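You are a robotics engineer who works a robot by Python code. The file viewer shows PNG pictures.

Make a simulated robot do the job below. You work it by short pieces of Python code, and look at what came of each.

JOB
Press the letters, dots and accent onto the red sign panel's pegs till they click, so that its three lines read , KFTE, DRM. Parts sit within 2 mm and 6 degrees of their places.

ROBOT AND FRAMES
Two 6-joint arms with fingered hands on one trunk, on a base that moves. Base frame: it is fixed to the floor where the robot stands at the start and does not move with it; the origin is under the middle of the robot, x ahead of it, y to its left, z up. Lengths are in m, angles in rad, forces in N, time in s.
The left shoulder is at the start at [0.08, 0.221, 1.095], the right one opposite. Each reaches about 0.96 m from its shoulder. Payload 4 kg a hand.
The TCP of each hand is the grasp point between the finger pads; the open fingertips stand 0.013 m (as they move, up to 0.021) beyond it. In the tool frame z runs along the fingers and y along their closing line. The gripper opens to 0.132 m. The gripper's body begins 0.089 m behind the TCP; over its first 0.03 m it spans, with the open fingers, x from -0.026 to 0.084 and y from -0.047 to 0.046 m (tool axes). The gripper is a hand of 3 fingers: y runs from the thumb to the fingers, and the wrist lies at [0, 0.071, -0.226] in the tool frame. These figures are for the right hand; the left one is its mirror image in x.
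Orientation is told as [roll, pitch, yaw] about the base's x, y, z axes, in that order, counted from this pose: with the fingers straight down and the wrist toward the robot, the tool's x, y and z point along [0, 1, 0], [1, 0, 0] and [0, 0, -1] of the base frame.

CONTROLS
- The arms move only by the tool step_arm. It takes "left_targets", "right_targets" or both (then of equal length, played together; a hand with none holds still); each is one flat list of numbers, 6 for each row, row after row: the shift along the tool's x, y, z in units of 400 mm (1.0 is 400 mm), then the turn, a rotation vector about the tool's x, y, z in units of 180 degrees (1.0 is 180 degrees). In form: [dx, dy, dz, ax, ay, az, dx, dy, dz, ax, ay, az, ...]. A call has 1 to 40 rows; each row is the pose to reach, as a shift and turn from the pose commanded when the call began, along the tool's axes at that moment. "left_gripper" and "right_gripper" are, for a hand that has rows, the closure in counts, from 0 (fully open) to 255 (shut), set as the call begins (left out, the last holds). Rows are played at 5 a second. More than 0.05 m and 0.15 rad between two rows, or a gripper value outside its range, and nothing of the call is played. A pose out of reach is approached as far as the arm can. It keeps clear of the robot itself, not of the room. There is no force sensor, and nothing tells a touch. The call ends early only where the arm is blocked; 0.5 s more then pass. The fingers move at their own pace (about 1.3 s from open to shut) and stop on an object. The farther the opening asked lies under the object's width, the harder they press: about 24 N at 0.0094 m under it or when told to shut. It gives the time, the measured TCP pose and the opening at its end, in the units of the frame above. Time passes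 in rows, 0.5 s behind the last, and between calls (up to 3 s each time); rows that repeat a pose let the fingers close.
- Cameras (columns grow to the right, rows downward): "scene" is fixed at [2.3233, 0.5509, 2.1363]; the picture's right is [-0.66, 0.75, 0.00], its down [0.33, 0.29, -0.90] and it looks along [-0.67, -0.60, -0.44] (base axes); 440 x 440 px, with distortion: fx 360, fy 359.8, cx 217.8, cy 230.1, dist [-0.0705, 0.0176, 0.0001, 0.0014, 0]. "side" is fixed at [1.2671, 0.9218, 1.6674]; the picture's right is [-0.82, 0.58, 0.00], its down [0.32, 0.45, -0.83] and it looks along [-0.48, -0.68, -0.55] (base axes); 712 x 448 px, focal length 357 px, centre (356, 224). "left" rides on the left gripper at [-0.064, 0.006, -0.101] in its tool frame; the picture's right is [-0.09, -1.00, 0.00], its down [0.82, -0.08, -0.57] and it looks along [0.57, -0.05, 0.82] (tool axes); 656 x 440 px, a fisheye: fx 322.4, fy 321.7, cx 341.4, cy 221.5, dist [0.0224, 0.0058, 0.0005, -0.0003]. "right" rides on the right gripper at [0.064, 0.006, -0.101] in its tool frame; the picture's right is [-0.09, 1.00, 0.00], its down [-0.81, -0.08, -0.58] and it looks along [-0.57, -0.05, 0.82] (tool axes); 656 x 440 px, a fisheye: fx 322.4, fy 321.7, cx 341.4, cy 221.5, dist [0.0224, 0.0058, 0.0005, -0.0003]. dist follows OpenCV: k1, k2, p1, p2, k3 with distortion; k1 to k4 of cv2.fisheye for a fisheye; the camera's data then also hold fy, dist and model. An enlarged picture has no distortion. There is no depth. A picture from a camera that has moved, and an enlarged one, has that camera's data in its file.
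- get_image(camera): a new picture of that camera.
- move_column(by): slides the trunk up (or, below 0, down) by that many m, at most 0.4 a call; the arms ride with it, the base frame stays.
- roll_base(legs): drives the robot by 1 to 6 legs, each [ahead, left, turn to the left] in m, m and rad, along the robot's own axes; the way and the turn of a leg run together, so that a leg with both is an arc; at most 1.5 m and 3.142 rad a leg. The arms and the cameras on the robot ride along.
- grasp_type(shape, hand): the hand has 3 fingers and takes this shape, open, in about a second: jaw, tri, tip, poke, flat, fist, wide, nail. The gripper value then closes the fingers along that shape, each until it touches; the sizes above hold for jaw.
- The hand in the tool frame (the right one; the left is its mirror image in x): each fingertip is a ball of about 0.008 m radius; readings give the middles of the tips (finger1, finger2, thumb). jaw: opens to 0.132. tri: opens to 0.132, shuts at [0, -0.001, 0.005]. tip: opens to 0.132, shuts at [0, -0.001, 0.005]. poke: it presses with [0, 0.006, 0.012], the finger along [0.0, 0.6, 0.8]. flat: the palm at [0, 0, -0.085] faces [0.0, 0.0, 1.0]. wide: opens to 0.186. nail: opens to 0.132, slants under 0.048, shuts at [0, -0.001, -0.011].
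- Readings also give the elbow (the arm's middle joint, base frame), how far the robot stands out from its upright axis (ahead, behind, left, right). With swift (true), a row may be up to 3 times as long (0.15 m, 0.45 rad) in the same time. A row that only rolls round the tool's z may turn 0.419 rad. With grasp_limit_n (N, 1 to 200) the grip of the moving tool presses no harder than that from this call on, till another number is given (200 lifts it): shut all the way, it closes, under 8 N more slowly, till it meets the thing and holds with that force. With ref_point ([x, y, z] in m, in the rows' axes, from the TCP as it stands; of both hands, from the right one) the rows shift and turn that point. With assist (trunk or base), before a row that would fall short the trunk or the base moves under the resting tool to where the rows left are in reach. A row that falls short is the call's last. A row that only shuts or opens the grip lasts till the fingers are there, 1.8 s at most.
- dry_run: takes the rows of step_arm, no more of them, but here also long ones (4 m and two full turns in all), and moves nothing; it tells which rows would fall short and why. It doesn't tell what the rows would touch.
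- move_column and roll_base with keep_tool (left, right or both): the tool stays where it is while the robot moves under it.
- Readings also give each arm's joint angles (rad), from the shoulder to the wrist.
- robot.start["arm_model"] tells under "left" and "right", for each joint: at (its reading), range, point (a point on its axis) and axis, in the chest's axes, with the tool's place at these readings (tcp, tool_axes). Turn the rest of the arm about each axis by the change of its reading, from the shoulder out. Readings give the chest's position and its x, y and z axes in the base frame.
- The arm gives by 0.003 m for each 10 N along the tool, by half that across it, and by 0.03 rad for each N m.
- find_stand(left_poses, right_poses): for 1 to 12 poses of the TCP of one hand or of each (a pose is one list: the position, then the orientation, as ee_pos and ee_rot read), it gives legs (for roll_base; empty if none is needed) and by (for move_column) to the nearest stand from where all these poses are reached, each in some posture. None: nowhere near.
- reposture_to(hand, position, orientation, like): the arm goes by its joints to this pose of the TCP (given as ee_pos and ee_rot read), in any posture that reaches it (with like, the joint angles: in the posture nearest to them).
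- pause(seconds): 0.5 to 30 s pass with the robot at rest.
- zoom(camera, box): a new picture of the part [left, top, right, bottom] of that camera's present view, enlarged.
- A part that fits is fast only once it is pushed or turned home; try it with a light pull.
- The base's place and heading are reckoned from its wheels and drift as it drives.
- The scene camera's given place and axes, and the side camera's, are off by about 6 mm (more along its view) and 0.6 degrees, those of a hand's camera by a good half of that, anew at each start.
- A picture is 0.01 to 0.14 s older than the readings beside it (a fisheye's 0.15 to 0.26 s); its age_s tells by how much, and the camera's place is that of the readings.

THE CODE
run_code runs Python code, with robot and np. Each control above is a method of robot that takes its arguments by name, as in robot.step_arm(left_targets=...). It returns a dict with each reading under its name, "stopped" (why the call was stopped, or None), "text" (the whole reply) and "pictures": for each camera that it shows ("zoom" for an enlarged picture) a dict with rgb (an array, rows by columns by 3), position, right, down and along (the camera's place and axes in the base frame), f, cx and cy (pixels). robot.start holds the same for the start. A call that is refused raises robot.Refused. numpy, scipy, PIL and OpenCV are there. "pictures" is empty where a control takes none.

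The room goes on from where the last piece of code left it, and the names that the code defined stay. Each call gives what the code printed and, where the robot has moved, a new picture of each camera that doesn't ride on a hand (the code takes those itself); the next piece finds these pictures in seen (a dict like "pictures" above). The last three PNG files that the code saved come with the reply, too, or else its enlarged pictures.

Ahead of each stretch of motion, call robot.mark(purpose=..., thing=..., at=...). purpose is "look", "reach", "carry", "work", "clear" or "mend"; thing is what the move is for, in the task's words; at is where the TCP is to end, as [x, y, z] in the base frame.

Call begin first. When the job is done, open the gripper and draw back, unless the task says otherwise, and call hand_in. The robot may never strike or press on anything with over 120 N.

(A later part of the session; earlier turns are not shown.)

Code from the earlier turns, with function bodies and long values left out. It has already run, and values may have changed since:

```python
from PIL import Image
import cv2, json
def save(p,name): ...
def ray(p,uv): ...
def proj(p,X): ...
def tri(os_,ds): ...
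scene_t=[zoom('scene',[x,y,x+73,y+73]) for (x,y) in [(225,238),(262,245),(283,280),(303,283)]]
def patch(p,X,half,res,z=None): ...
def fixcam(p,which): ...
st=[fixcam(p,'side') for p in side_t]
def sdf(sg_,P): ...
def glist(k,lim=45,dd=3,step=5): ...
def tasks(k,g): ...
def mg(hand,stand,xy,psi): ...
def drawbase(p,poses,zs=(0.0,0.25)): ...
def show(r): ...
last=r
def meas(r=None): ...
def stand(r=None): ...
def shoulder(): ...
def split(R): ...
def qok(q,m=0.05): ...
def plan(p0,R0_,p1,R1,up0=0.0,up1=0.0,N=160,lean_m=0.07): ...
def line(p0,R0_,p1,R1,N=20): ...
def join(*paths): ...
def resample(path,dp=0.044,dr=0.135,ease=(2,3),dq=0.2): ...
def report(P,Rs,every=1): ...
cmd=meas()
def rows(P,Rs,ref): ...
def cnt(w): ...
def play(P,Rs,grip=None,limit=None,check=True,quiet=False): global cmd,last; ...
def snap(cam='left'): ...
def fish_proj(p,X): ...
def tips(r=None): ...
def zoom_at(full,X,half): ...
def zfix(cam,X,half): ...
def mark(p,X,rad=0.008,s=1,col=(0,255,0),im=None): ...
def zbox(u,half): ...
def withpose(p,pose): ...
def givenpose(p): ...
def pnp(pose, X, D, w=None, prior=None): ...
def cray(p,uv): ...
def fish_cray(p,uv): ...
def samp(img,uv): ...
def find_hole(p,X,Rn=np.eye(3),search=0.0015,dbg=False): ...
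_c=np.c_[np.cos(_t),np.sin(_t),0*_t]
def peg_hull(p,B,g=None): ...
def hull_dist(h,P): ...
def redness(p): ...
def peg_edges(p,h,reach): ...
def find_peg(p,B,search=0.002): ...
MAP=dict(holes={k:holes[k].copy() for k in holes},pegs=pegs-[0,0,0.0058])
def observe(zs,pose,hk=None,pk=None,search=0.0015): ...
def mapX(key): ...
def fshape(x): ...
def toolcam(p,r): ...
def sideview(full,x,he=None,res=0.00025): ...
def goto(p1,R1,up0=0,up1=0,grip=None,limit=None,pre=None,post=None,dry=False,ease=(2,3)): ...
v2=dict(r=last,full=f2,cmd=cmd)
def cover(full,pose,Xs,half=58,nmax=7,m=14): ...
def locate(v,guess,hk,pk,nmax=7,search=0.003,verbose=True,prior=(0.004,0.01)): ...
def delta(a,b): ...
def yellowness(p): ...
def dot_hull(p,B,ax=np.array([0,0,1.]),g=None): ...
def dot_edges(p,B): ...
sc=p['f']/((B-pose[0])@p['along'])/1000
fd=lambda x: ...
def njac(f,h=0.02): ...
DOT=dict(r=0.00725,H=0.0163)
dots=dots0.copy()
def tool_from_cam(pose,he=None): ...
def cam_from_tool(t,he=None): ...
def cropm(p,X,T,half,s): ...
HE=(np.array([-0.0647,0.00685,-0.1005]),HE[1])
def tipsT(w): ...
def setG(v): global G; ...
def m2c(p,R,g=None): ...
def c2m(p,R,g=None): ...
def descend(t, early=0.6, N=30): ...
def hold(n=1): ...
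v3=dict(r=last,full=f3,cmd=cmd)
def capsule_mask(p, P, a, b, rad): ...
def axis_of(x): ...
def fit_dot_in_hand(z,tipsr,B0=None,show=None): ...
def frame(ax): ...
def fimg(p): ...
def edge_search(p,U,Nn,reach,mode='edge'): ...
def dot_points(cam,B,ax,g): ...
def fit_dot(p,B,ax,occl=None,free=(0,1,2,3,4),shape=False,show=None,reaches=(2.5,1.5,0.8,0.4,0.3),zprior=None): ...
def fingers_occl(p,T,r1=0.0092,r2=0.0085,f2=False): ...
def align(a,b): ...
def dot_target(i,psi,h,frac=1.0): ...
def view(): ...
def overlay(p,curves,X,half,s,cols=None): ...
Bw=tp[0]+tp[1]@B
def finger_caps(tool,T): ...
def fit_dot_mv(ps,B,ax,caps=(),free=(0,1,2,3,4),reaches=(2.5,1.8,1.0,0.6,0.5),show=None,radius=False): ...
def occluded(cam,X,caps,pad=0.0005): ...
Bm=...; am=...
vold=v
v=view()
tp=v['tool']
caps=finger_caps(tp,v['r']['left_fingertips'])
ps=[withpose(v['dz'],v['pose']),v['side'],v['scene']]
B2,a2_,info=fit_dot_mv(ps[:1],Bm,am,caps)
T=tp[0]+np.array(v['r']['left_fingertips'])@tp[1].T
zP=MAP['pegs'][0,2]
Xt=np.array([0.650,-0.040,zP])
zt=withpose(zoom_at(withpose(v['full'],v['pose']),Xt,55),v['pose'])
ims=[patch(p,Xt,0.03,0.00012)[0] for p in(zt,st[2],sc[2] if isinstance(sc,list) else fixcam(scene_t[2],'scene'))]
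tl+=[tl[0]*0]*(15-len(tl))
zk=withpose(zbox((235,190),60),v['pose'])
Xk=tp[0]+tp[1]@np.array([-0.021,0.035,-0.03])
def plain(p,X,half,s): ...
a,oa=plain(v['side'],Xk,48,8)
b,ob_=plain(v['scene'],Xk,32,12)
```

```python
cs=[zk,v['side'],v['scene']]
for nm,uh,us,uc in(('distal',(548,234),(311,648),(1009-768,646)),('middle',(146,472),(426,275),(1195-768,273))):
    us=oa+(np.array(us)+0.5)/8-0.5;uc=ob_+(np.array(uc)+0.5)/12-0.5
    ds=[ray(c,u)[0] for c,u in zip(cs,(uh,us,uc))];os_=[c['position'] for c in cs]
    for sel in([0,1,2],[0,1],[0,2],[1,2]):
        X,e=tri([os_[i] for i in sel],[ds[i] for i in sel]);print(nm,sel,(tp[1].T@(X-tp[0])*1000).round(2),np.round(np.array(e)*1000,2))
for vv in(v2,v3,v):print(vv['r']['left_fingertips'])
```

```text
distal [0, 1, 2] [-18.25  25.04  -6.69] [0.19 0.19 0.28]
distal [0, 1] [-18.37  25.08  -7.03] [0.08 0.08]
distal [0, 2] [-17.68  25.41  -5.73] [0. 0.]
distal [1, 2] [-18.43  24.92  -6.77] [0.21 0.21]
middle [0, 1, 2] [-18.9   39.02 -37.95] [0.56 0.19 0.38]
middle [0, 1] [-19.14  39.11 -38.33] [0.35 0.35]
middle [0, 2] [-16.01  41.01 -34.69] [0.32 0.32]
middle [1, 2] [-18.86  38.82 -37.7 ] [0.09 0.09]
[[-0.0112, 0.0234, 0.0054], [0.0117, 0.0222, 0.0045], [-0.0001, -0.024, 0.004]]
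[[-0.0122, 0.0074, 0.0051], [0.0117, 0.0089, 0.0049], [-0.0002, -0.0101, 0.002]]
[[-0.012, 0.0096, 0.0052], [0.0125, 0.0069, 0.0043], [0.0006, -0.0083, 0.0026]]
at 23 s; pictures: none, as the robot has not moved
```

```python
tp2=tool_from_cam(v2['pose']);Xk2=tp2[0]+tp2[1]@np.array([-0.021,0.04,-0.025])
a,oa2=plain(v2['side'],Xk2,48,8);b,ob2=plain(v2['scene'],Xk2,32,12)
zk2=withpose(v2['tipz'][0],v2['pose'])
Image.fromarray(np.hstack([a,b])).save('a.png');Image.fromarray(np.clip((zk2['rgb']/255.)**0.6*255,0,255).astype(np.uint8)).save('b.png')
d=cray(zk,[(548,234),(578,522)])@HE[1].T;print(d/d[:,2:],0.0245/(d[1,0]/d[1,2]-d[0,0]/d[0,2]))
print(v2['dz']['f'],v['dz']['f'],v2['dz']['cx'],v2['dz']['cy'],v['dz']['cx'],v['dz']['cy'])
```

```text
[[0.4962 0.1958 1.    ]
 [0.7537 0.1786 1.    ]] 0.0951218487244014
1803.8 1865.7 296.4 715.5 305.8 487.9
at 23 s; pictures: a.png, b.png
```

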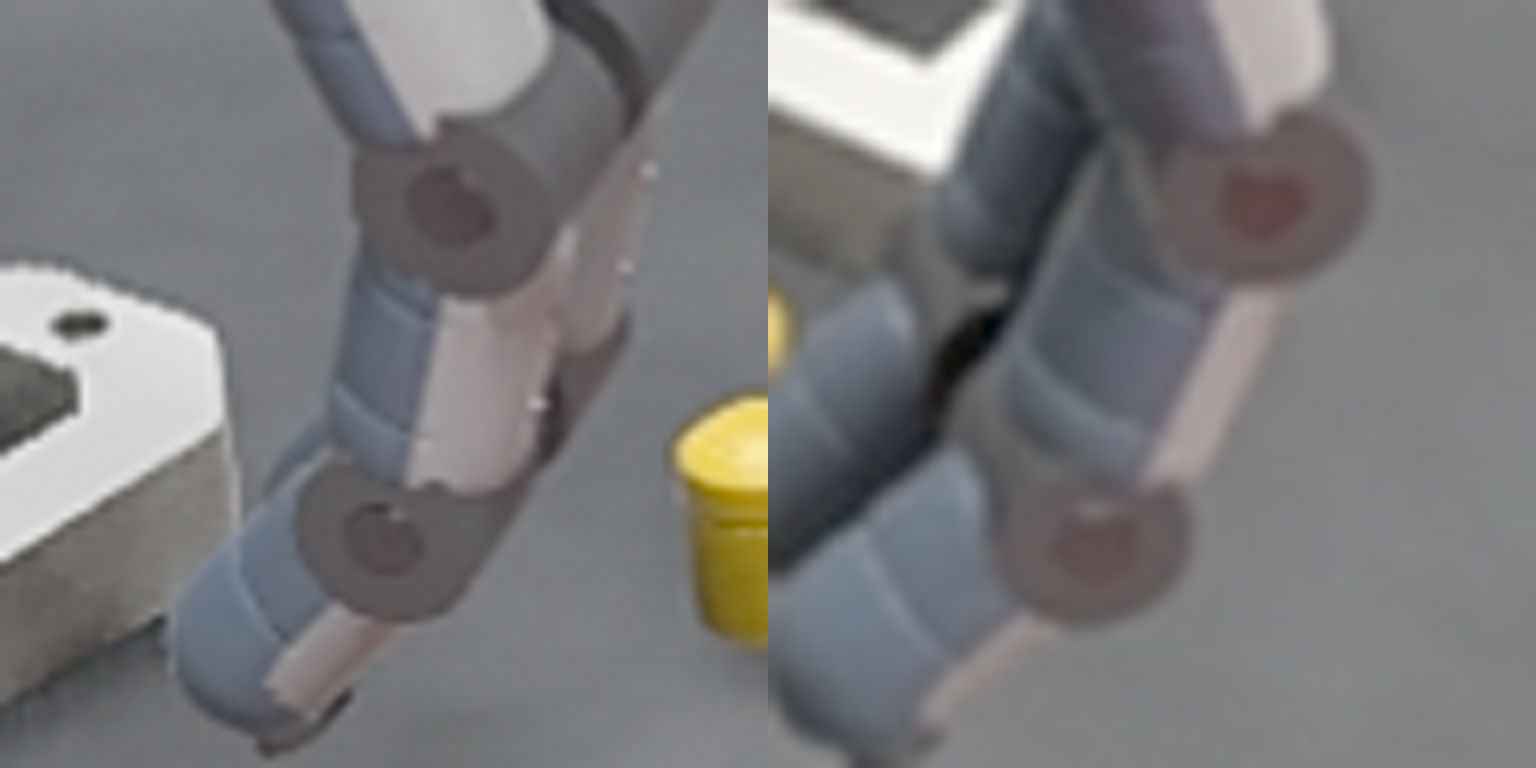

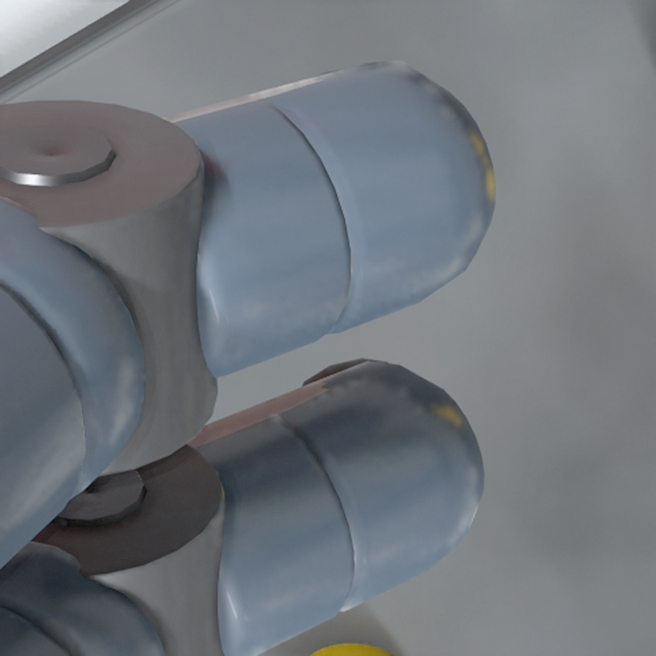

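```python
cs=[zk2,v2['side'],v2['scene']]
us=oa2+(np.array((385,542))+0.5)/8-0.5;uc=ob2+(np.array((1098-768,548))+0.5)/12-0.5
ds=[ray(c,u)[0] for c,u in zip(cs,((55,148),us,uc))];os_=[c['position'] for c in cs]
for sel in([0,1,2],[0,1],[0,2],[1,2]):
    X,e=tri([os_[i] for i in sel],[ds[i] for i in sel]);print(sel,(tp2[1].T@(X-tp2[0])*1000).round(2),np.round(np.array(e)*1000,2))
us=oa2+(np.array((451,207))+0.5)/8-0.5;uc=ob2+(np.array((1266-768,202))+0.5)/12-0.5
X,e=tri(os_[1:],[ray(cs[1],us)[0],ray(cs[2],uc)[0]]);print('middle',(tp2[1].T@(X-tp2[0])*1000).round(2),e)
d=cray(zk2,[(55,148),(94,489)])@HE[1].T;print(d/d[:,2:],0.0235/(d[1,0]/d[1,2]-d[0,0]/d[0,2]))
```

```text
[0, 1, 2] [-18.84  37.44  -8.72] [0.25 0.17 0.33]
[0, 1] [-18.92  37.5   -9.03] [0.1 0.1]
[0, 2] [-18.34  37.71  -8.02] [0.19 0.19]
[1, 2] [-18.92  37.33  -8.68] [0.23 0.23]
middle [-19.73  47.26 -41.23] [np.float64(0.000302854061326953), np.float64(0.00030285406132684467)]
[[0.5014 0.3359 1.    ]
 [0.7555 0.3354 1.    ]] 0.09247114854131554
at 23 s; pictures: none, as the robot has not moved
```

```python
ps2=[withpose(v2['dz'],v2['pose']),v2['side'],v2['scene']]
caps2=finger_caps(tp2,v2['r']['left_fingertips'])
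print(fit_dot_mv(ps2,dots[0],np.array([0,0,1.]),caps2,free=(0,1,2),radius=True,show='a.png'),dots[0])
print(fit_dot_mv(ps2[1:],dots[0],np.array([0,0,1.]),caps2,free=(0,1,2),radius=True))
print(fit_dot_mv(ps2[:1],dots[0],np.array([0,0,1.]),caps2,free=(0,1,2)))
# the dot's top, redrawn square to its axis, in both hand pictures
def topview(p,B,ax):
    a,b=frame(ax);g=np.arange(-10,10,0.03)/1000;U,V=np.meshgrid(g,g);X=B+ax*DOT['H']+U.reshape(-1,1)*a-V.reshape(-1,1)*b
    uv=proj(p,X).reshape(U.shape+(2,)).astype(np.float32);im=cv2.remap(p['rgb'],uv[...,0],uv[...,1],cv2.INTER_CUBIC)
    cv2.circle(im,(333,333),int(7.25/0.03),(0,255,0),1);return im
Image.fromarray(np.hstack([topview(ps2[0],dots[0],np.array([0,0,1.])),topview(withpose(v['dz'],v['pose']),Bm,am/np.linalg.norm(am))])).save('b.png')
```

```text
(array([ 0.8194, -0.2921,  0.8916]), array([0., 0., 1.]), {'res': 0.041, 'n': [(69, 24), (70, 31), (70, 31)], 'dr': np.float64(0.09)}) [ 0.8195 -0.2918  0.8925]
(array([ 0.8196, -0.2919,  0.8918]), array([0., 0., 1.]), {'res': 0.037, 'n': [(70, 31), (70, 31)], 'dr': np.float64(-0.02)})
(array([ 0.8197, -0.2916,  0.8929]), array([0., 0., 1.]), {'res': 0.056, 'n': [(69, 24)], 'dr': np.float64(0.0)})
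at 23 s; pictures: a.png, b.png
```

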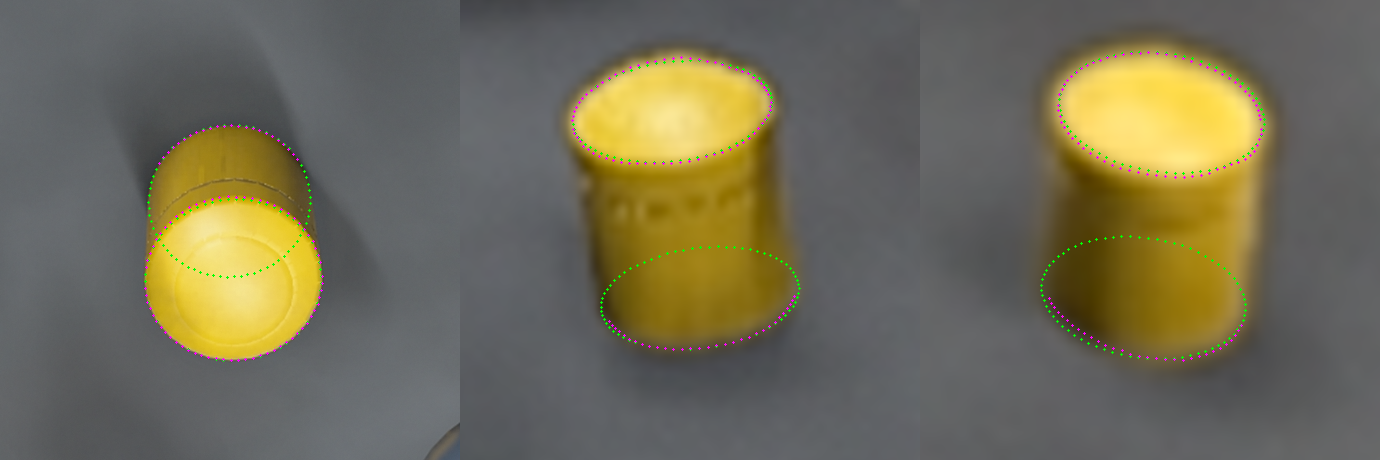

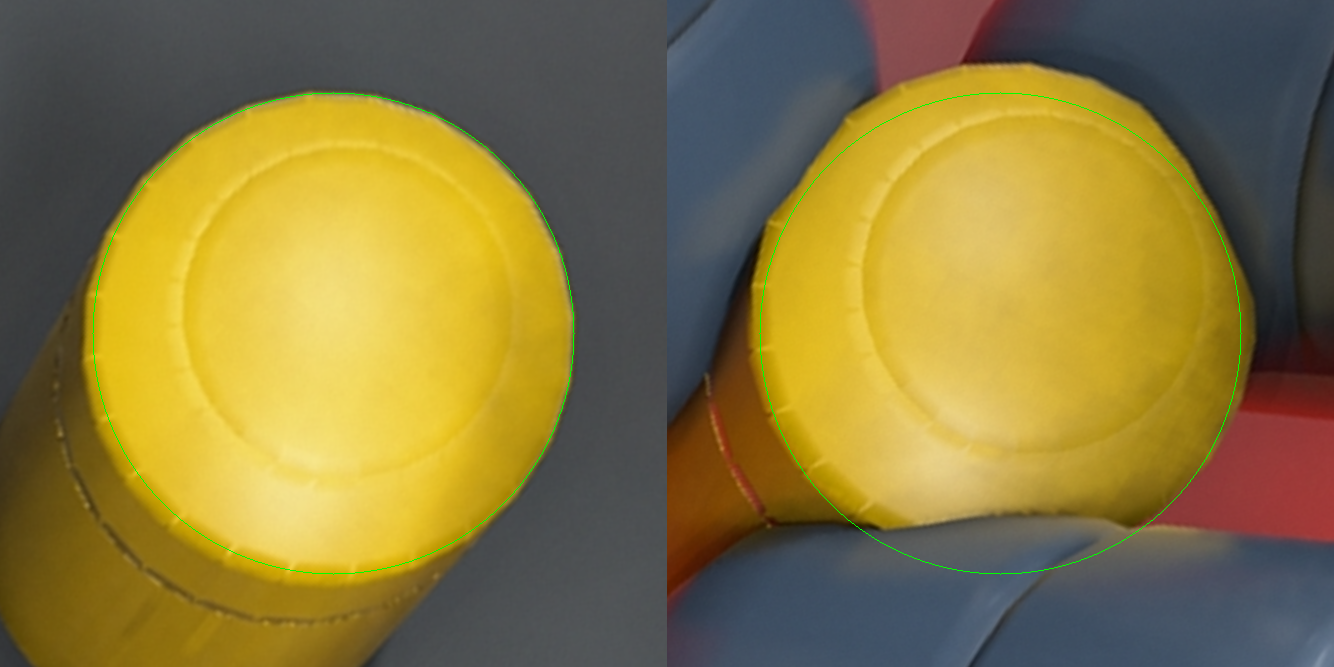

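```python
HE=(np.array([-0.0658,0.0069,-0.1022]),HE[1]);DOT['r']=0.00736;zM=0.8917;dots[:,2]=zM
PEG=dict(r=0.0024,hc=0.0082,H=0.0112,rt=0.0009)
setG(v);tp=v['tool']
Bw=MAP['pegs'][15]+np.array([-0.3,-3.2,22.6])/1000;aw=np.array([0.055*0.5,0.06*0.5,1.0]);aw/=np.linalg.norm(aw)
held=dict(B=tp[1].T@(Bw-tp[0]),ax=tp[1].T@aw);print(held)
t=m2c(*dot_target(15,145,0.0135))
robot.mark(purpose='carry',thing='dot',at=[float(x) for x in t[0]-[0,0,0.0135]])
play(*resample(descend(t,early=0.9),dp=0.006,ease=(1,1.5)))
def dot_check(i,show='a.png',fixed=True,B0=None):
    v=view();v['dz']=zbox((345,195),55)
    locate(v,cam_from_tool(c2m(*cmd)),[],FREE,nmax=7,search=0.004,verbose=False);setG(v);tp=v['tool']
    Bw=tp[0]+tp[1]@held['B'] if B0 is None else B0;aw=tp[1]@held['ax']
    caps=finger_caps(tp,v['r']['left_fingertips']);ps=[withpose(v['dz'],v['pose'])]
    if fixed: v['side']=zfix('side',Bw,37);v['scene']=zfix('scene',Bw,36);ps+=[v['side'],v['scene']]
    out={}
    for nm,q in(('hand',ps[:1]),('all',ps)):
        B,a,info=fit_dot_mv(q,Bw,aw,caps,show=show if nm=='all' else None);out[nm]=(B,a)
        print(nm,'rel peg',((B-MAP['pegs'][i])*1000).round(2),a.round(3),'in tool',(tp[1].T@(B-tp[0])*1000).round(2),info)
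    print('pegs seen',len(v['ob']),'tips',v['r']['left_fingertips'])
    return v,out
FREE=list(range(35))
v,out=dot_check(15)
```

```text
tool in map [0.7331 0.034  0.9401] yaw 144.77 lean [4.99 7.42] cmd-map mm [ 3.4 -8.4 -6.5] [ 0.19 -0.01  0.32]
{'B': array([0.0004, 0.0018, 0.0133]), 'ax': array([-0.0367,  0.1502, -0.988 ])}
rows 3 stopped None t 23.8 pos [0.7357 0.0298 0.927 ] err mm [-0.7  1.5  2.4] rot err [ 0.04 -0.13  0.18] w 0.0051 chest 1.4401
tool in map [0.7318 0.0369 0.9289] yaw 145.40 lean [6.76 5.93] cmd-map mm [ 4.7 -8.6 -4.3] [ 0.08 -0.04 -0.07]
hand rel peg [-0.67  0.5  12.79] [0.029 0.022 0.999] in tool [-0.32  1.7  11.91] {'res': 0.033, 'n': [(54, 7)], 'dr': np.float64(0.0)}
all rel peg [-1.    0.16 11.8 ] [0.023 0.02  1.   ] in tool [ 0.18  1.63 12.89] {'res': 0.041, 'n': [(55, 7), (45, 10), (54, 16)], 'dr': np.float64(0.0)}
pegs seen 13 tips [[-0.0117, 0.0075, 0.0051], [0.0125, 0.0069, 0.0043], [0.0006, -0.0083, 0.0026]]
at 24 s; pictures: scene, side, a.png
```

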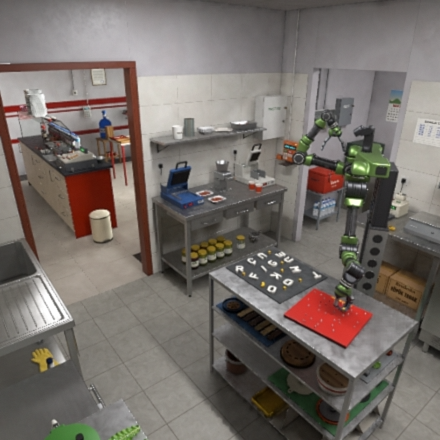

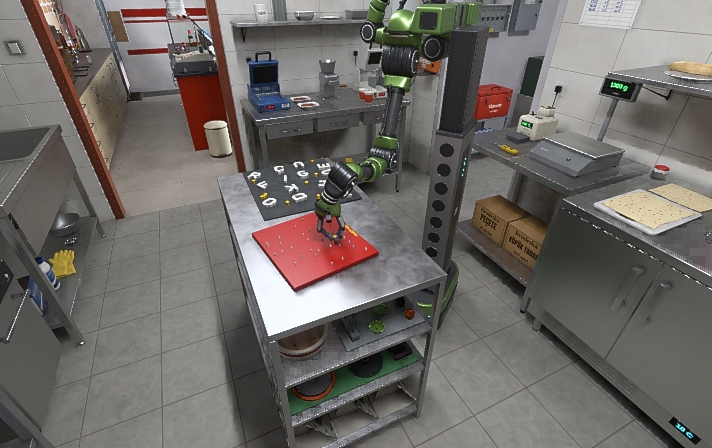

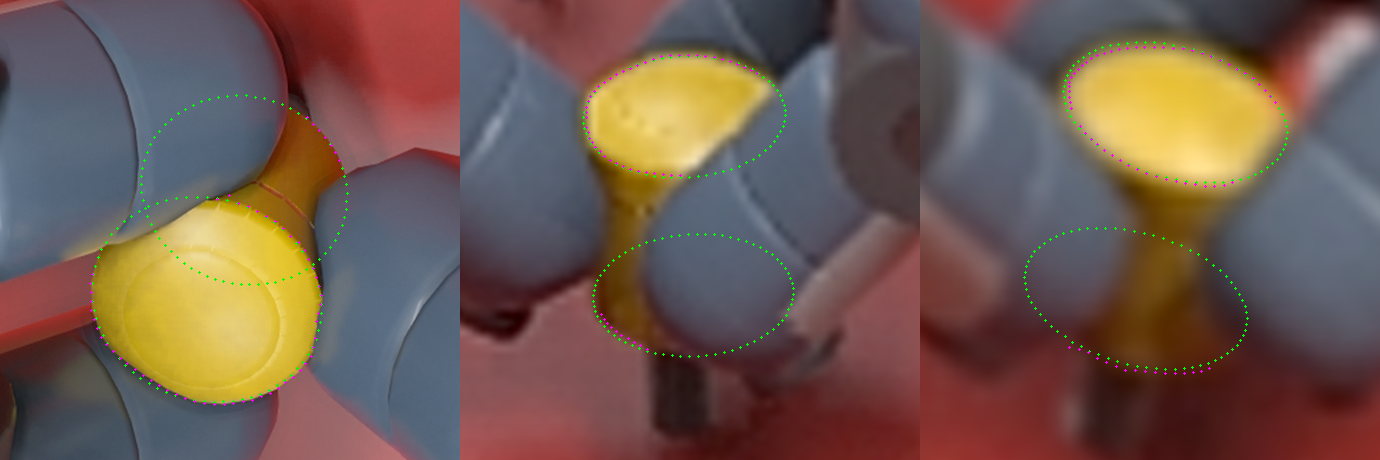

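```python
def shifts(ds,R=None):
    return np.array([cmd[0]+np.array(d)/1000 for d in ds]),[cmd[1] if R is None else R]*len(ds)
robot.mark(purpose='work',thing='dot',at=[float(x) for x in cmd[0]-[0,0,0.012]])
play(*shifts([(0.8,-0.3,-1),(0.8,-0.3,-4),(0.8,-0.3,-8),(0.8,-0.3,-11),(0.8,-0.3,-12.2)]))
held=dict(B=np.array([0,1.65,12.5])/1000,ax=held['ax'])
FREE.remove(15)
v,out=dot_check(15)
```

```text
rows 5 stopped None t 25.0 pos [0.7355 0.0295 0.9156] err mm [-1.7  1.5  3.2] rot err [ 0.04 -0.13  0.07] w 0.0051 chest 1.4402
tool in map [0.732  0.0365 0.9185] yaw 145.42 lean [6.83 5.69] cmd-map mm [ 5.2 -8.5 -6.2] [ 0.    0.21 -0.08]
hand rel peg [-0.05  0.17  2.63] [0.01  0.019 1.   ] in tool [-0.58  1.49 11.67] {'res': 0.031, 'n': [(55, 7)], 'dr': np.float64(0.0)}
all rel peg [-0.3  -0.47  1.58] [0.001 0.029 1.   ] in tool [ 0.13  1.18 12.65] {'res': 0.036, 'n': [(51, 8), (45, 12), (56, 15)], 'dr': np.float64(0.0)}
pegs seen 16 tips [[-0.0117, 0.0075, 0.0051], [0.0117, 0.0063, 0.0038], [0.0006, -0.0083, 0.0026]]
at 25 s; pictures: scene, side, a.png
```

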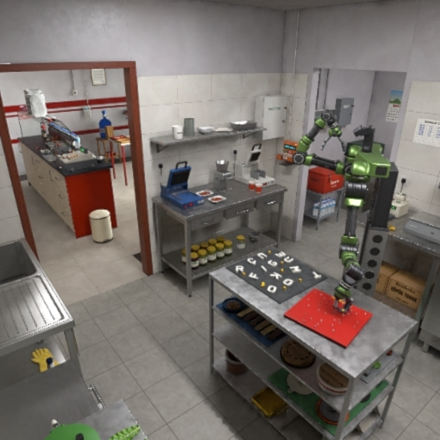

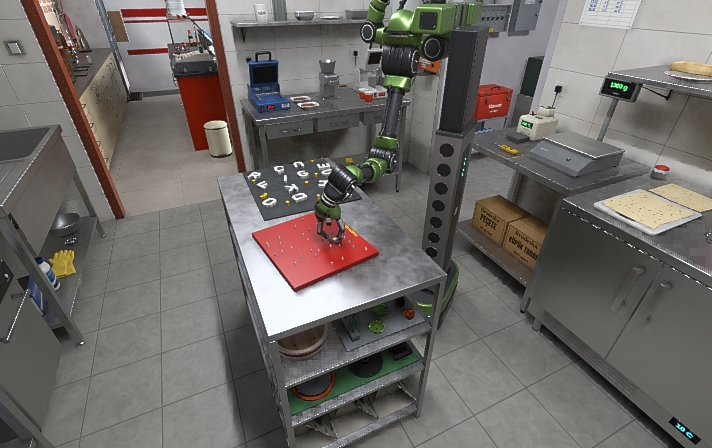

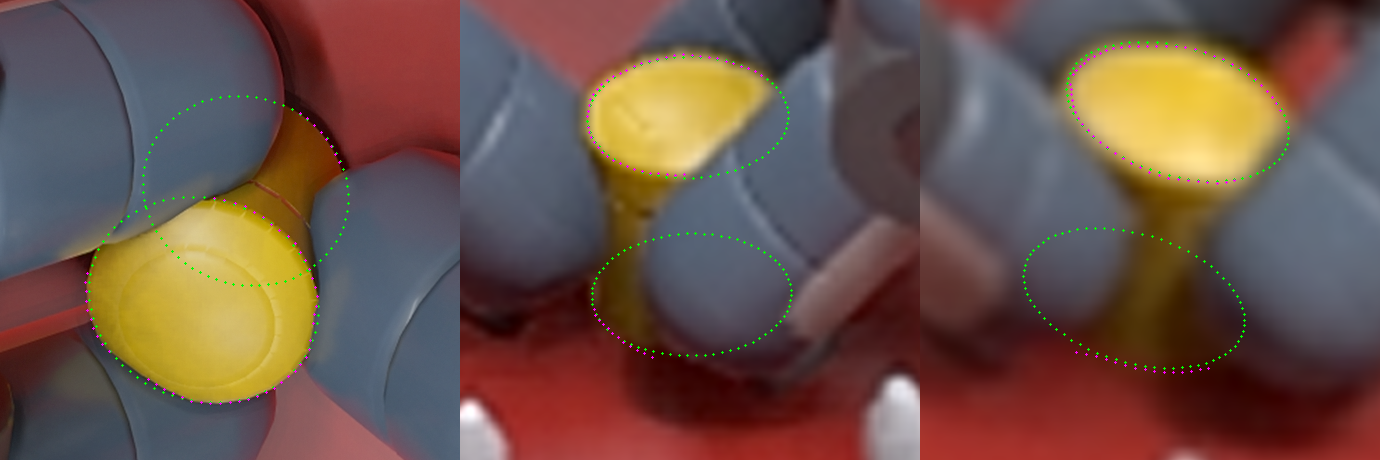

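```python
play(*shifts([(0,0,-2),(0,0,-3.6),(0,0,-4)]))
v,out=dot_check(15)
```

```text
rows 3 stopped None t 25.7 pos [0.7353 0.0288 0.9158] err mm [-1.9  0.8  7.4] rot err [ 0.02 -0.46  0.04] w 0.0052 chest 1.4403
tool in map [0.7323 0.0363 0.917 ] yaw 145.41 lean [6.88 5.48] cmd-map mm [ 4.9 -8.2 -8.7] [-0.05  0.42 -0.05]
hand rel peg [0.12 0.09 1.41] [-0.003  0.027  1.   ] in tool [-0.59  1.77 11.43] {'res': 0.033, 'n': [(58, 9)], 'dr': np.float64(0.0)}
all rel peg [0.22 0.16 1.66] [-0.003  0.027  1.   ] in tool [-0.71  1.76 11.17] {'res': 0.029, 'n': [(58, 9), (53, 12), (63, 16)], 'dr': np.float64(0.0)}
pegs seen 16 tips [[-0.0124, 0.009, 0.0053], [0.0117, 0.0069, 0.0043], [0.0006, -0.0083, 0.0026]]
at 26 s; pictures: scene, side, a.png
```

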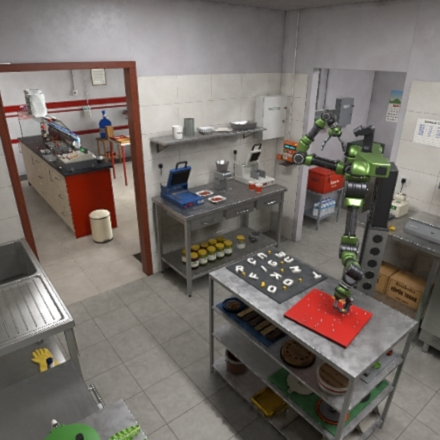

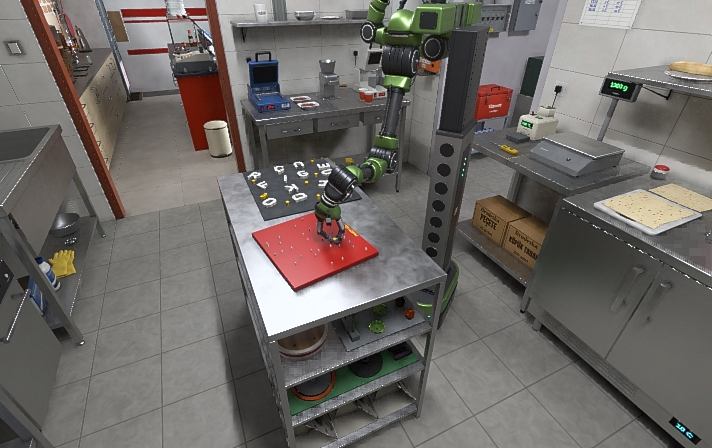

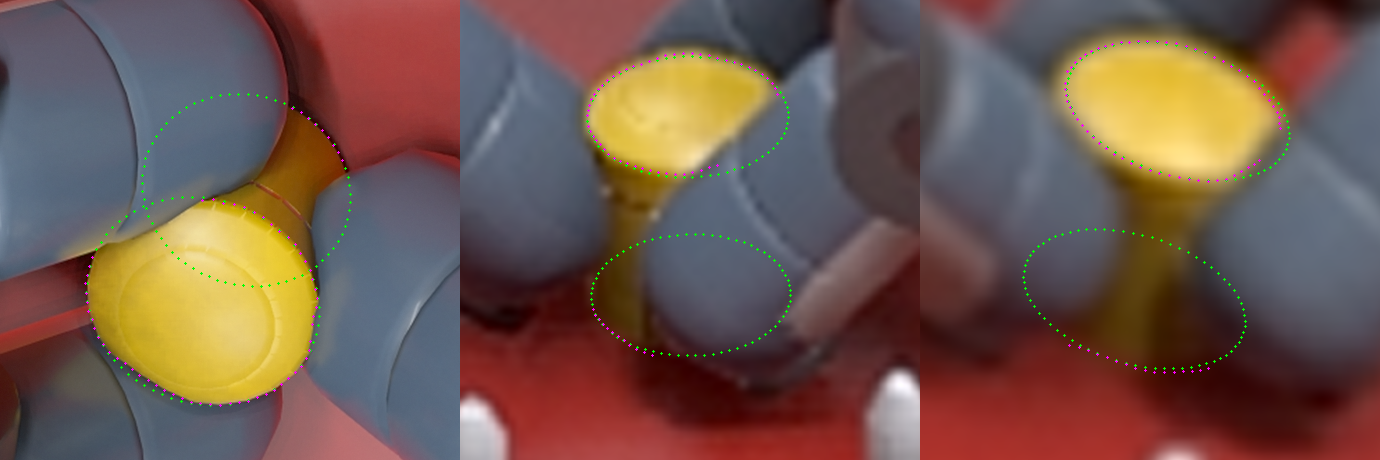

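```python
Bq=MAP['pegs'][15]
def circ(p,c,r=0.00736): return proj(p,c+r*_c)
def bright(p,g=0.5):
    q=dict(p);q['rgb']=np.clip((p['rgb']/255.)**g*255,0,255).astype(np.uint8);return q
Image.fromarray(np.hstack([overlay(bright(v[c],0.65),[circ(v[c],Bq)],Bq+[0,0,0.004],h,s) for c,h,s in(('side',32,12),('scene',24,16))])).save('a.png')
p=bright(withpose(v['dz'],v['pose']),0.7)
Image.fromarray(overlay(p,[circ(p,Bq)],Bq+[0,0,0.004],170,2)).save('b.png')
```

```text
at 26 s; pictures: a.png, b.png
```

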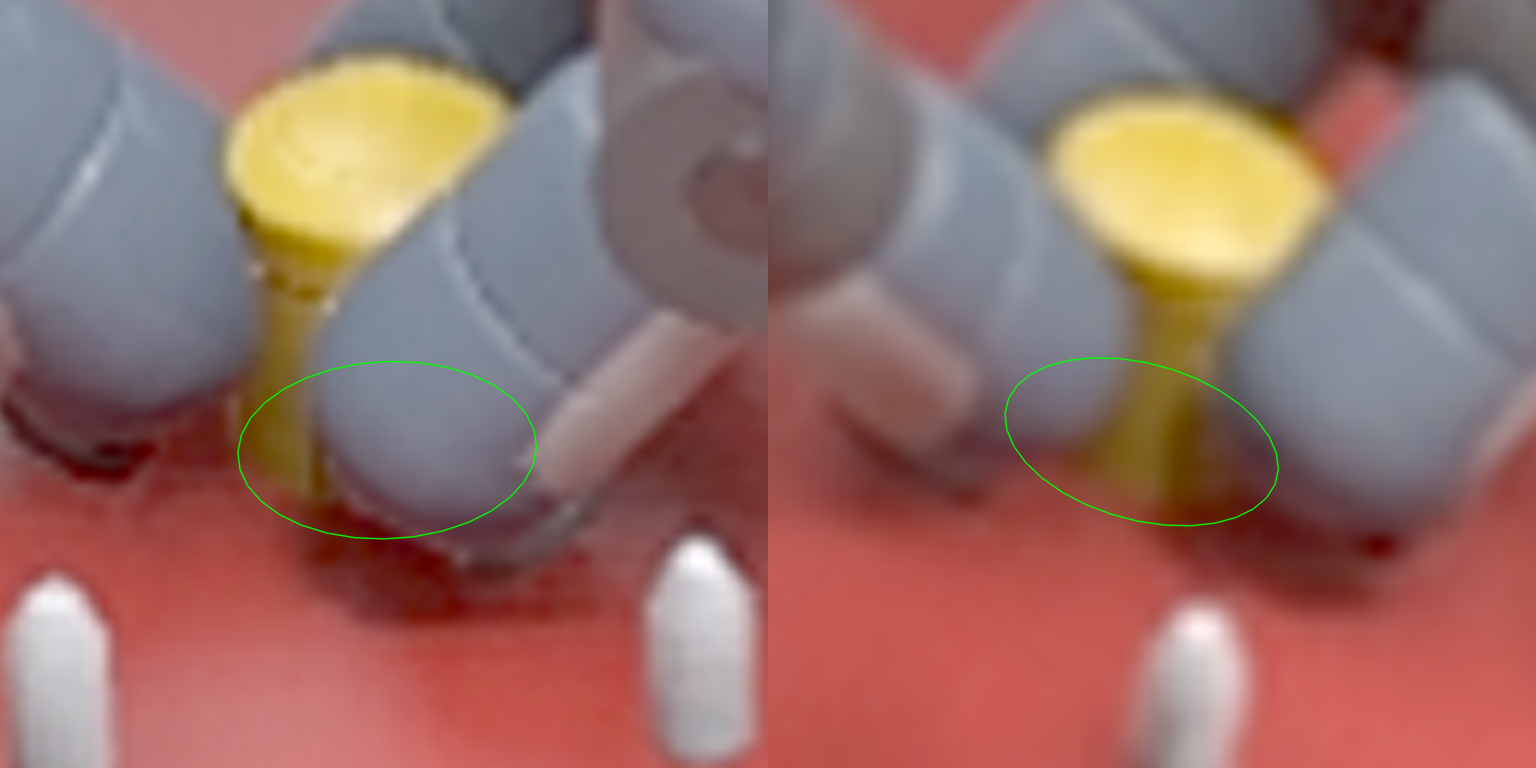

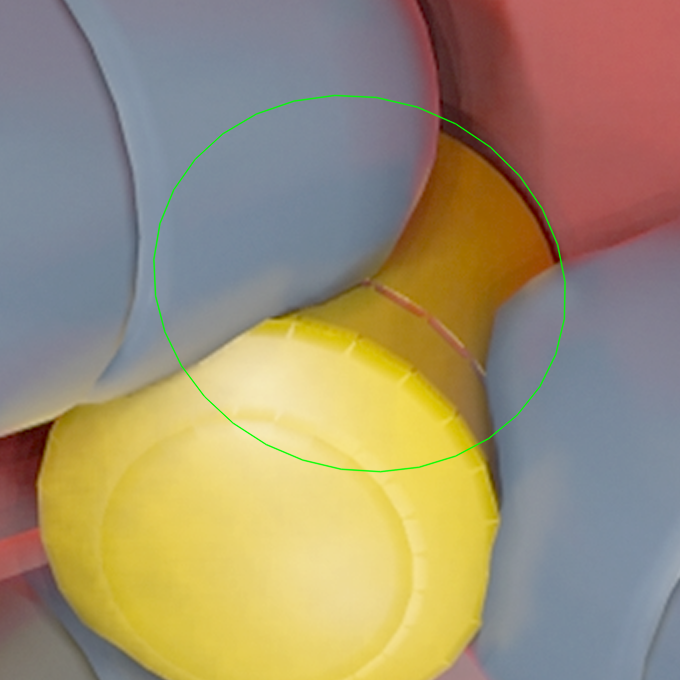

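```python
robot.mark(purpose='mend',thing='dot',at=[float(x) for x in cmd[0]+[0,0,0.0085]])
play(*shifts([(0,0,4.4),(0,0,4.4),(0,0,8.6)]),grip=cnt(0.015))
robot.mark(purpose='work',thing='dot',at=[float(x) for x in cmd[0]-[0,0,0.002]])
play(*hold(1),grip=255,limit=24)
held=dict(B=np.array([-0.5,1.7,15.5])/1000,ax=held['ax'])
play(*shifts([(0,0,-3),(0,0,-6),(0,0,-7.6),(0,0,-8)]))
v,out=dot_check(15,B0=MAP['pegs'][15]+[0,0,0.001])
```

```text
rows 3 stopped None t 26.9 pos [0.7346 0.0295 0.9194] err mm [-2.6  1.5  2.4] rot err [-0.01 -0.3   0.06] w 0.0164 chest 1.4403
rows 1 stopped None t 28.0 pos [0.7341 0.0295 0.9195] err mm [-3.1  1.5  2.5] rot err [-0.01 -0.3   0.06] w 0.0061 chest 1.4403
rows 4 stopped None t 29.0 pos [0.7367 0.0283 0.9152] err mm [-0.5  0.3  6.2] rot err [ 0.13 -0.4   0.09] w 0.0068 chest 1.4396
tool in map [0.7329 0.0361 0.9162] yaw 145.37 lean [6.91 5.58] cmd-map mm [ 4.3 -8.  -7.3] [-0.07  0.31 -0.02]
hand rel peg [ 0.38 -0.48  0.53] [-0.105  0.053  0.993] in tool [-0.09  1.8  11.47] {'res': 0.03, 'n': [(38, 6)], 'dr': np.float64(0.0)}
all rel peg [ 0.74 -0.52  1.31] [-0.105  0.081  0.991] in tool [-0.31  1.6  10.66] {'res': 0.043, 'n': [(45, 7), (39, 9), (52, 14)], 'dr': np.float64(0.0)}
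pegs seen 16 tips [[-0.0122, 0.0078, 0.0039], [0.0111, 0.006, 0.0038], [0.0001, -0.0078, 0.0007]]
at 29 s; pictures: scene, side, a.png
```

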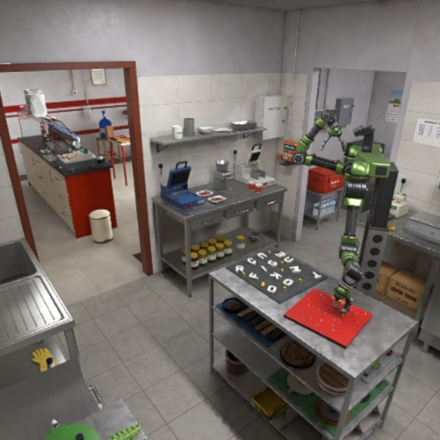

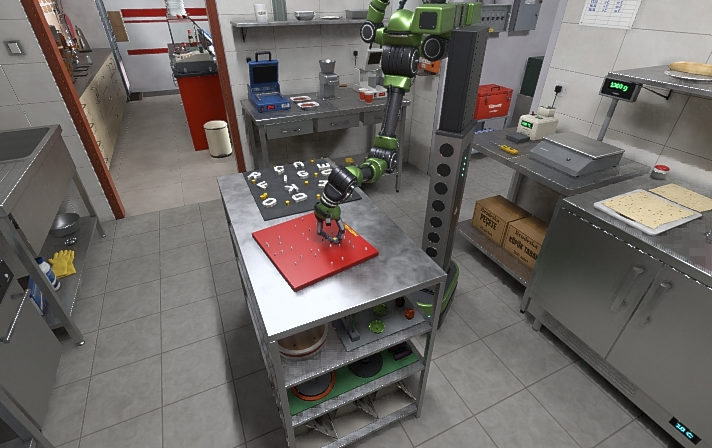

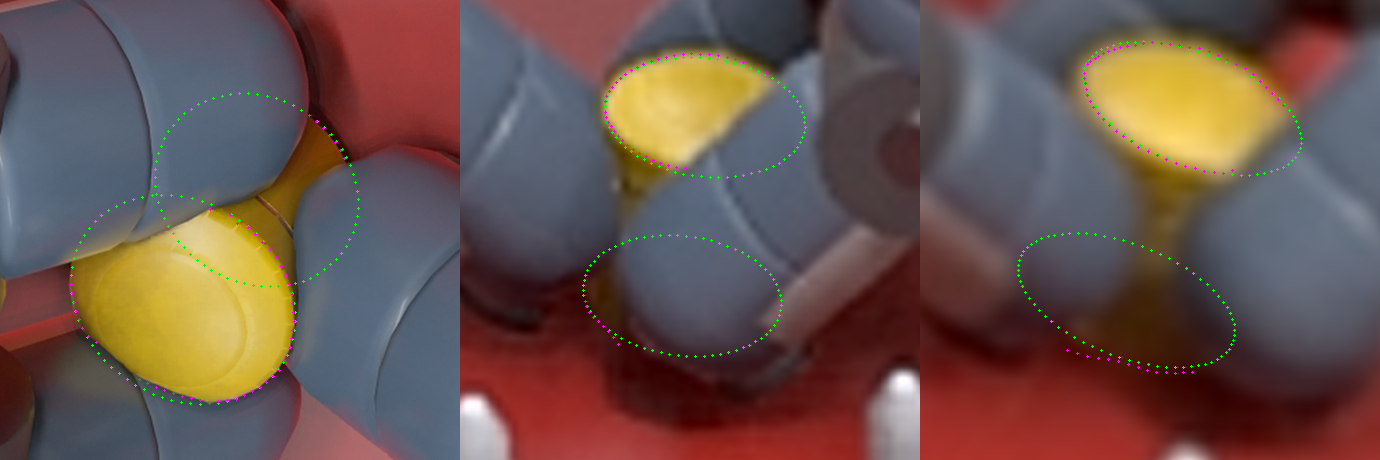

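```python
GF=dict(G);GF['pc']=G['pm']+np.array([0.0047,-0.0085,-0.0043])   # offset with the arm unloaded
Rm=v['tool'][1]
th_=np.array([0,-0.017,0.004])
tgt=m2c(MAP['pegs'][15]+[0,0,0.018+0.008+0.005]-Rm@th_,Rm,GF)
d=(tgt[0]-cmd[0])*1000;print(d)
robot.mark(purpose='work',thing='dot',at=[float(x) for x in tgt[0]-[0,0,0.005]])
play(*shifts([(0,0,3),(0,0,4),(0,0,12),(d[0]*0.1,d[1]*0.1,d[2]-1),(d[0]*0.6,d[1]*0.6,d[2]+1),(d[0]*0.95,d[1]*0.95,d[2]+0.3),d]),grip=cnt(0.016))
def seat_dot(v,i,show='a.png'):
    Bq=MAP['pegs'][i];tp=v['tool']
    v['dz']=zoom_at(withpose(v['full'],v['pose']),Bq+[0,0,0.012],55)
    v['side']=zfix('side',Bq,37);v['scene']=zfix('scene',Bq,36)
    caps=finger_caps(tp,v['r']['left_fingertips']);ps=[withpose(v['dz'],v['pose']),v['side'],v['scene']]
    for nm,q,fr in(('hand z',ps[:1],(2,)),('fixed z',ps[1:],(2,)),('all',ps,(0,1,2,3,4))):
        B,a,info=fit_dot_mv(q,Bq+[0,0,0.0008],np.array([0,0,1.]),caps,free=fr,show=show if nm=='all' else None,reaches=(1.5,1.0,0.6,0.5))
        print(nm,((B-Bq)*1000).round(2),a.round(3),info)
def relook(nmax=7):
    v=view();locate(v,cam_from_tool(c2m(*cmd)),[],FREE,nmax=nmax,search=0.004,verbose=False);setG(v);print('pegs seen',len(v['ob']),'tips',v['r']['left_fingertips']);return v
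G=GF;v=relook();seat_dot(v,15)
print('thumb rel peg',(v['tool'][0]+v['tool'][1]@np.array(last['left_fingertips'][2])-MAP['pegs'][15])*1000)
```

```text
[-16.0159  11.5114  28.8316]
rows 7 stopped None t 31.0 pos [0.7191 0.0401 0.939 ] err mm [-2.1  0.6  1.2] rot err [ 0.01 -0.18  0.07] w 0.0146 chest 1.4406
tool in map [0.7154 0.0481 0.9396] yaw 145.34 lean [6.79 5.73] cmd-map mm [ 5.8 -8.5 -1.9] [ 0.06  0.16 -0.  ]
pegs seen 17 tips [[-0.0121, 0.0128, 0.004], [0.0126, 0.0113, 0.0041], [0.0, -0.0108, 0.0009]]
hand z [0.   0.   2.64] [0. 0. 1.] {'res': 0.004, 'n': [(3, 0)], 'dr': np.float64(0.0)}
fixed z [0.   0.   1.33] [0. 0. 1.] {'res': 0.119, 'n': [(13, 0), (18, 0)], 'dr': np.float64(0.0)}
all [-2.19  7.43  6.08] [ 0.389 -0.321  0.863] {'res': 0.046, 'n': [(5, 0), (14, 0), (30, 0)], 'dr': np.float64(0.0)}
thumb rel peg [-5.8421  3.1357 32.5306]
at 31 s; pictures: scene, side, a.png
```

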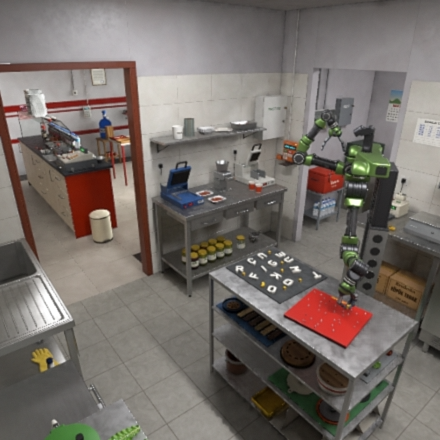

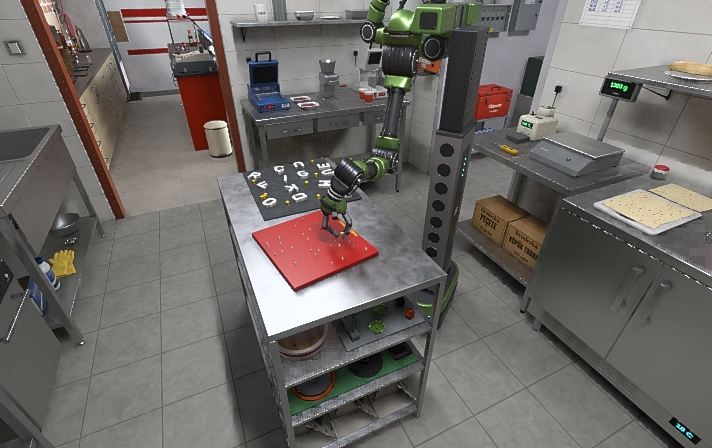

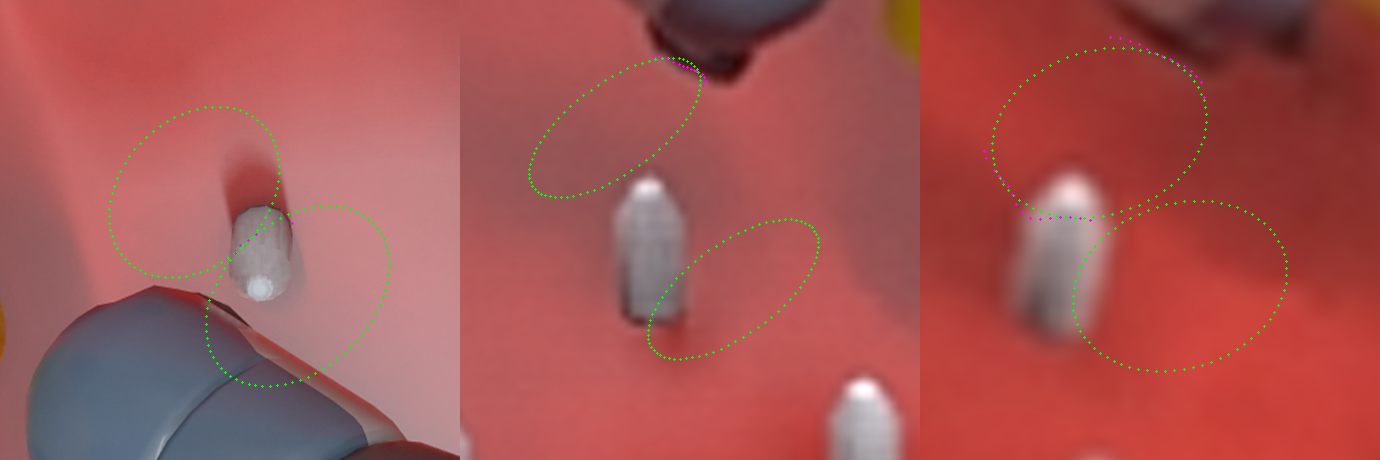

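```python
dz=zbox((345,195),70);T=v['tool'][0]+np.array(last['left_fingertips'])@v['tool'][1].T
save(dz,'a.png')
Image.fromarray(np.hstack([cropm(v['side'],T.mean(0),T,55,7),cropm(v['scene'],T.mean(0),T,35,11)])).save('b.png')
print(last['text'])
```

```text
clock: 31.0
left_ee_pos: [0.7191, 0.0401, 0.939]
left_ee_rot: [-0.042, -0.15, 2.541]
left_gripper_width: 0.0146
left_shape: jaw
left_fingertips: [[-0.0121, 0.0128, 0.004], [0.0126, 0.0113, 0.0041], [0.0, -0.0108, 0.0009]]
left_joint angles: [1.658, 0.255, 0.0, 1.681, 0.476, -1.637, 2.103]
left_elbow: [0.3915, -0.1135, 1.0875]
right_ee_pos: [-0.0814, -0.5154, 1.5654]
right_ee_rot: [-0.003, 0.002, -1.132]
right_gripper_width: 0.1321
right_shape: jaw
right_fingertips: [[0.0119, 0.0744, 0.0051], [-0.0122, 0.074, 0.0046], [-0.0001, -0.0752, 0.004]]
right_joint angles: [0.133, 1.583, 0.0, 2.131, 0.091, 1.873, -0.075]
right_elbow: [-0.0042, -0.7246, 1.4851]
left joints allow a turn about the tool's z of: [0.524, -0.873]
trunk travel left (down, up): [-0.692, 0.148]
robot x, y, heading: [0.0479, -0.1977, -1.134]
stands out: [0.529, 0.29, 0.795, 0.325]
chest position: [0.0484, -0.2015, 1.4406]
chest axes: [[0.4247, -0.9053, -0.0016], [0.9053, 0.4247, -0.0009], [0.0015, -0.0011, 1.0]]
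at 31 s; pictures: a.png, b.png
```

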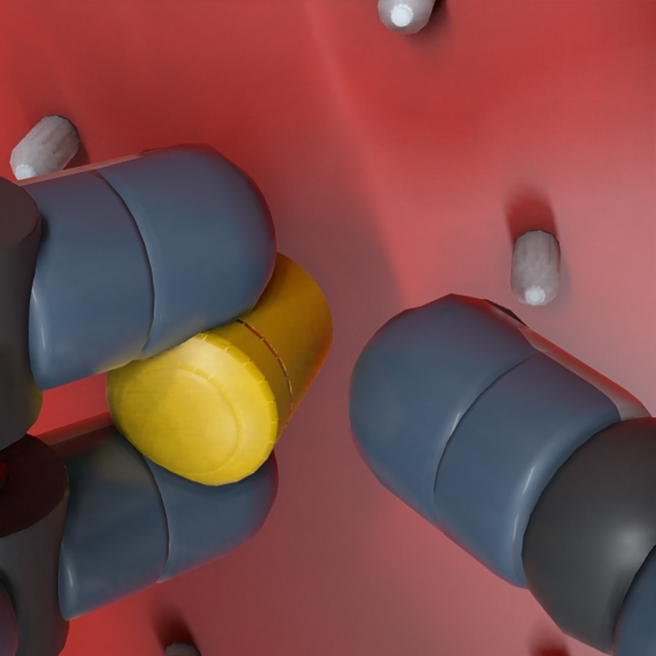

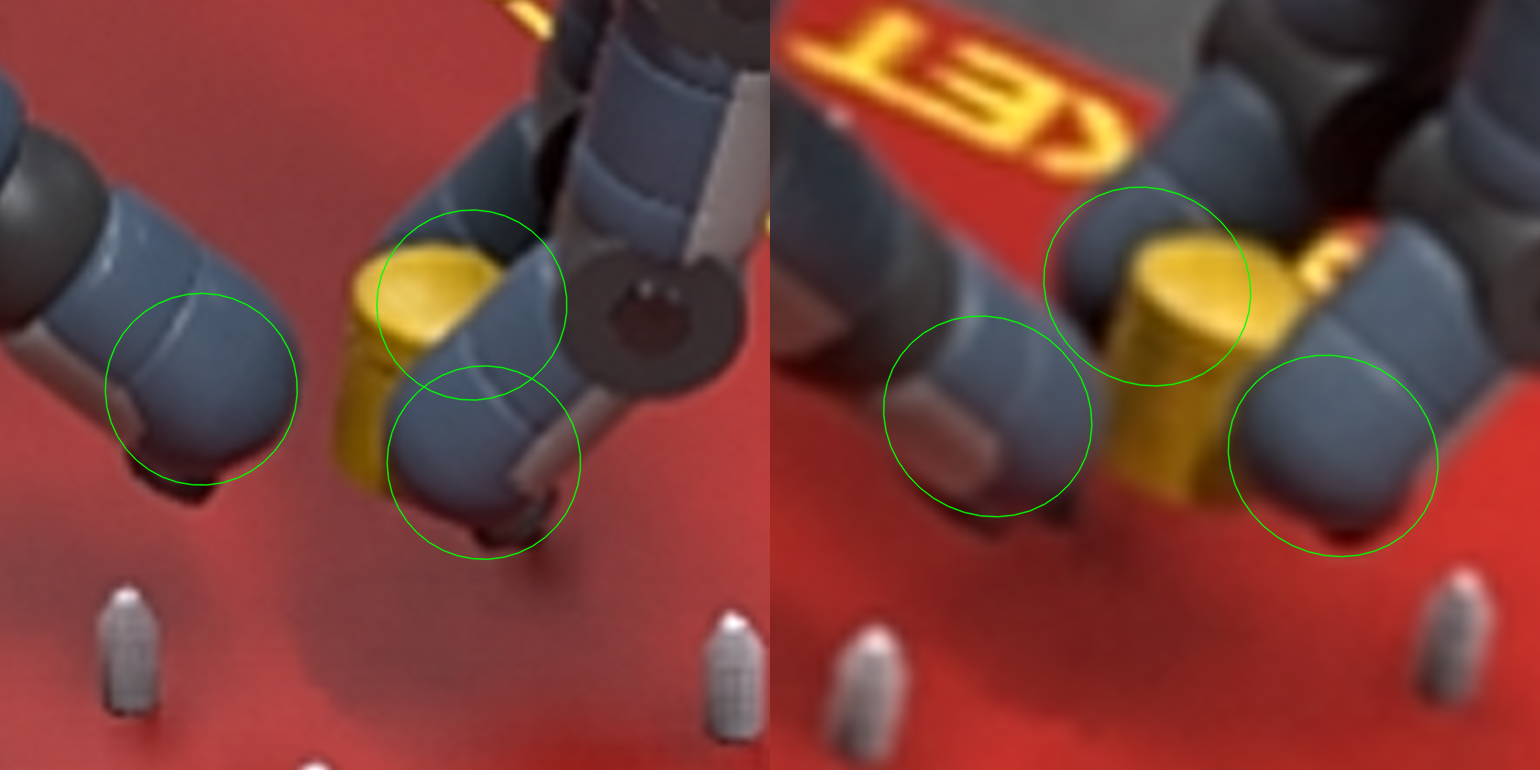

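```python
tp=v['tool'];v['dz']=zbox((325,195),55)
B0=tp[0]+tp[1]@np.array([0,0.004,0.012]);a0=tp[1]@np.array([0,0.32,-0.95])
caps=finger_caps(tp,v['r']['left_fingertips']);ps=[withpose(v['dz'],v['pose']),v['side'],v['scene']]
for q in(ps[:1],ps):
    B,a,info=fit_dot_mv(q,B0,a0,caps,show='a.png',reaches=(3,2.5,1.8,1,0.6,0.5))
    print(((B-MAP['pegs'][15])*1000).round(2),a.round(3),'in tool',(tp[1].T@(B-tp[0])*1000).round(2),(tp[1].T@a).round(3),info)
```

```text
[-20.88  14.06  24.42] [-0.114  0.058  0.992] in tool [-0.05  6.37 11.7 ] [-0.023  0.273 -0.962] {'res': 0.013, 'n': [(41, 15)], 'dr': np.float64(0.0)}
[-20.39  14.54  25.87] [-0.103  0.069  0.992] in tool [-0.78  6.45 10.27] [-0.038  0.271 -0.962] {'res': 0.045, 'n': [(51, 15), (42, 12), (50, 22)], 'dr': np.float64(0.0)}
at 31 s; pictures: a.png
```

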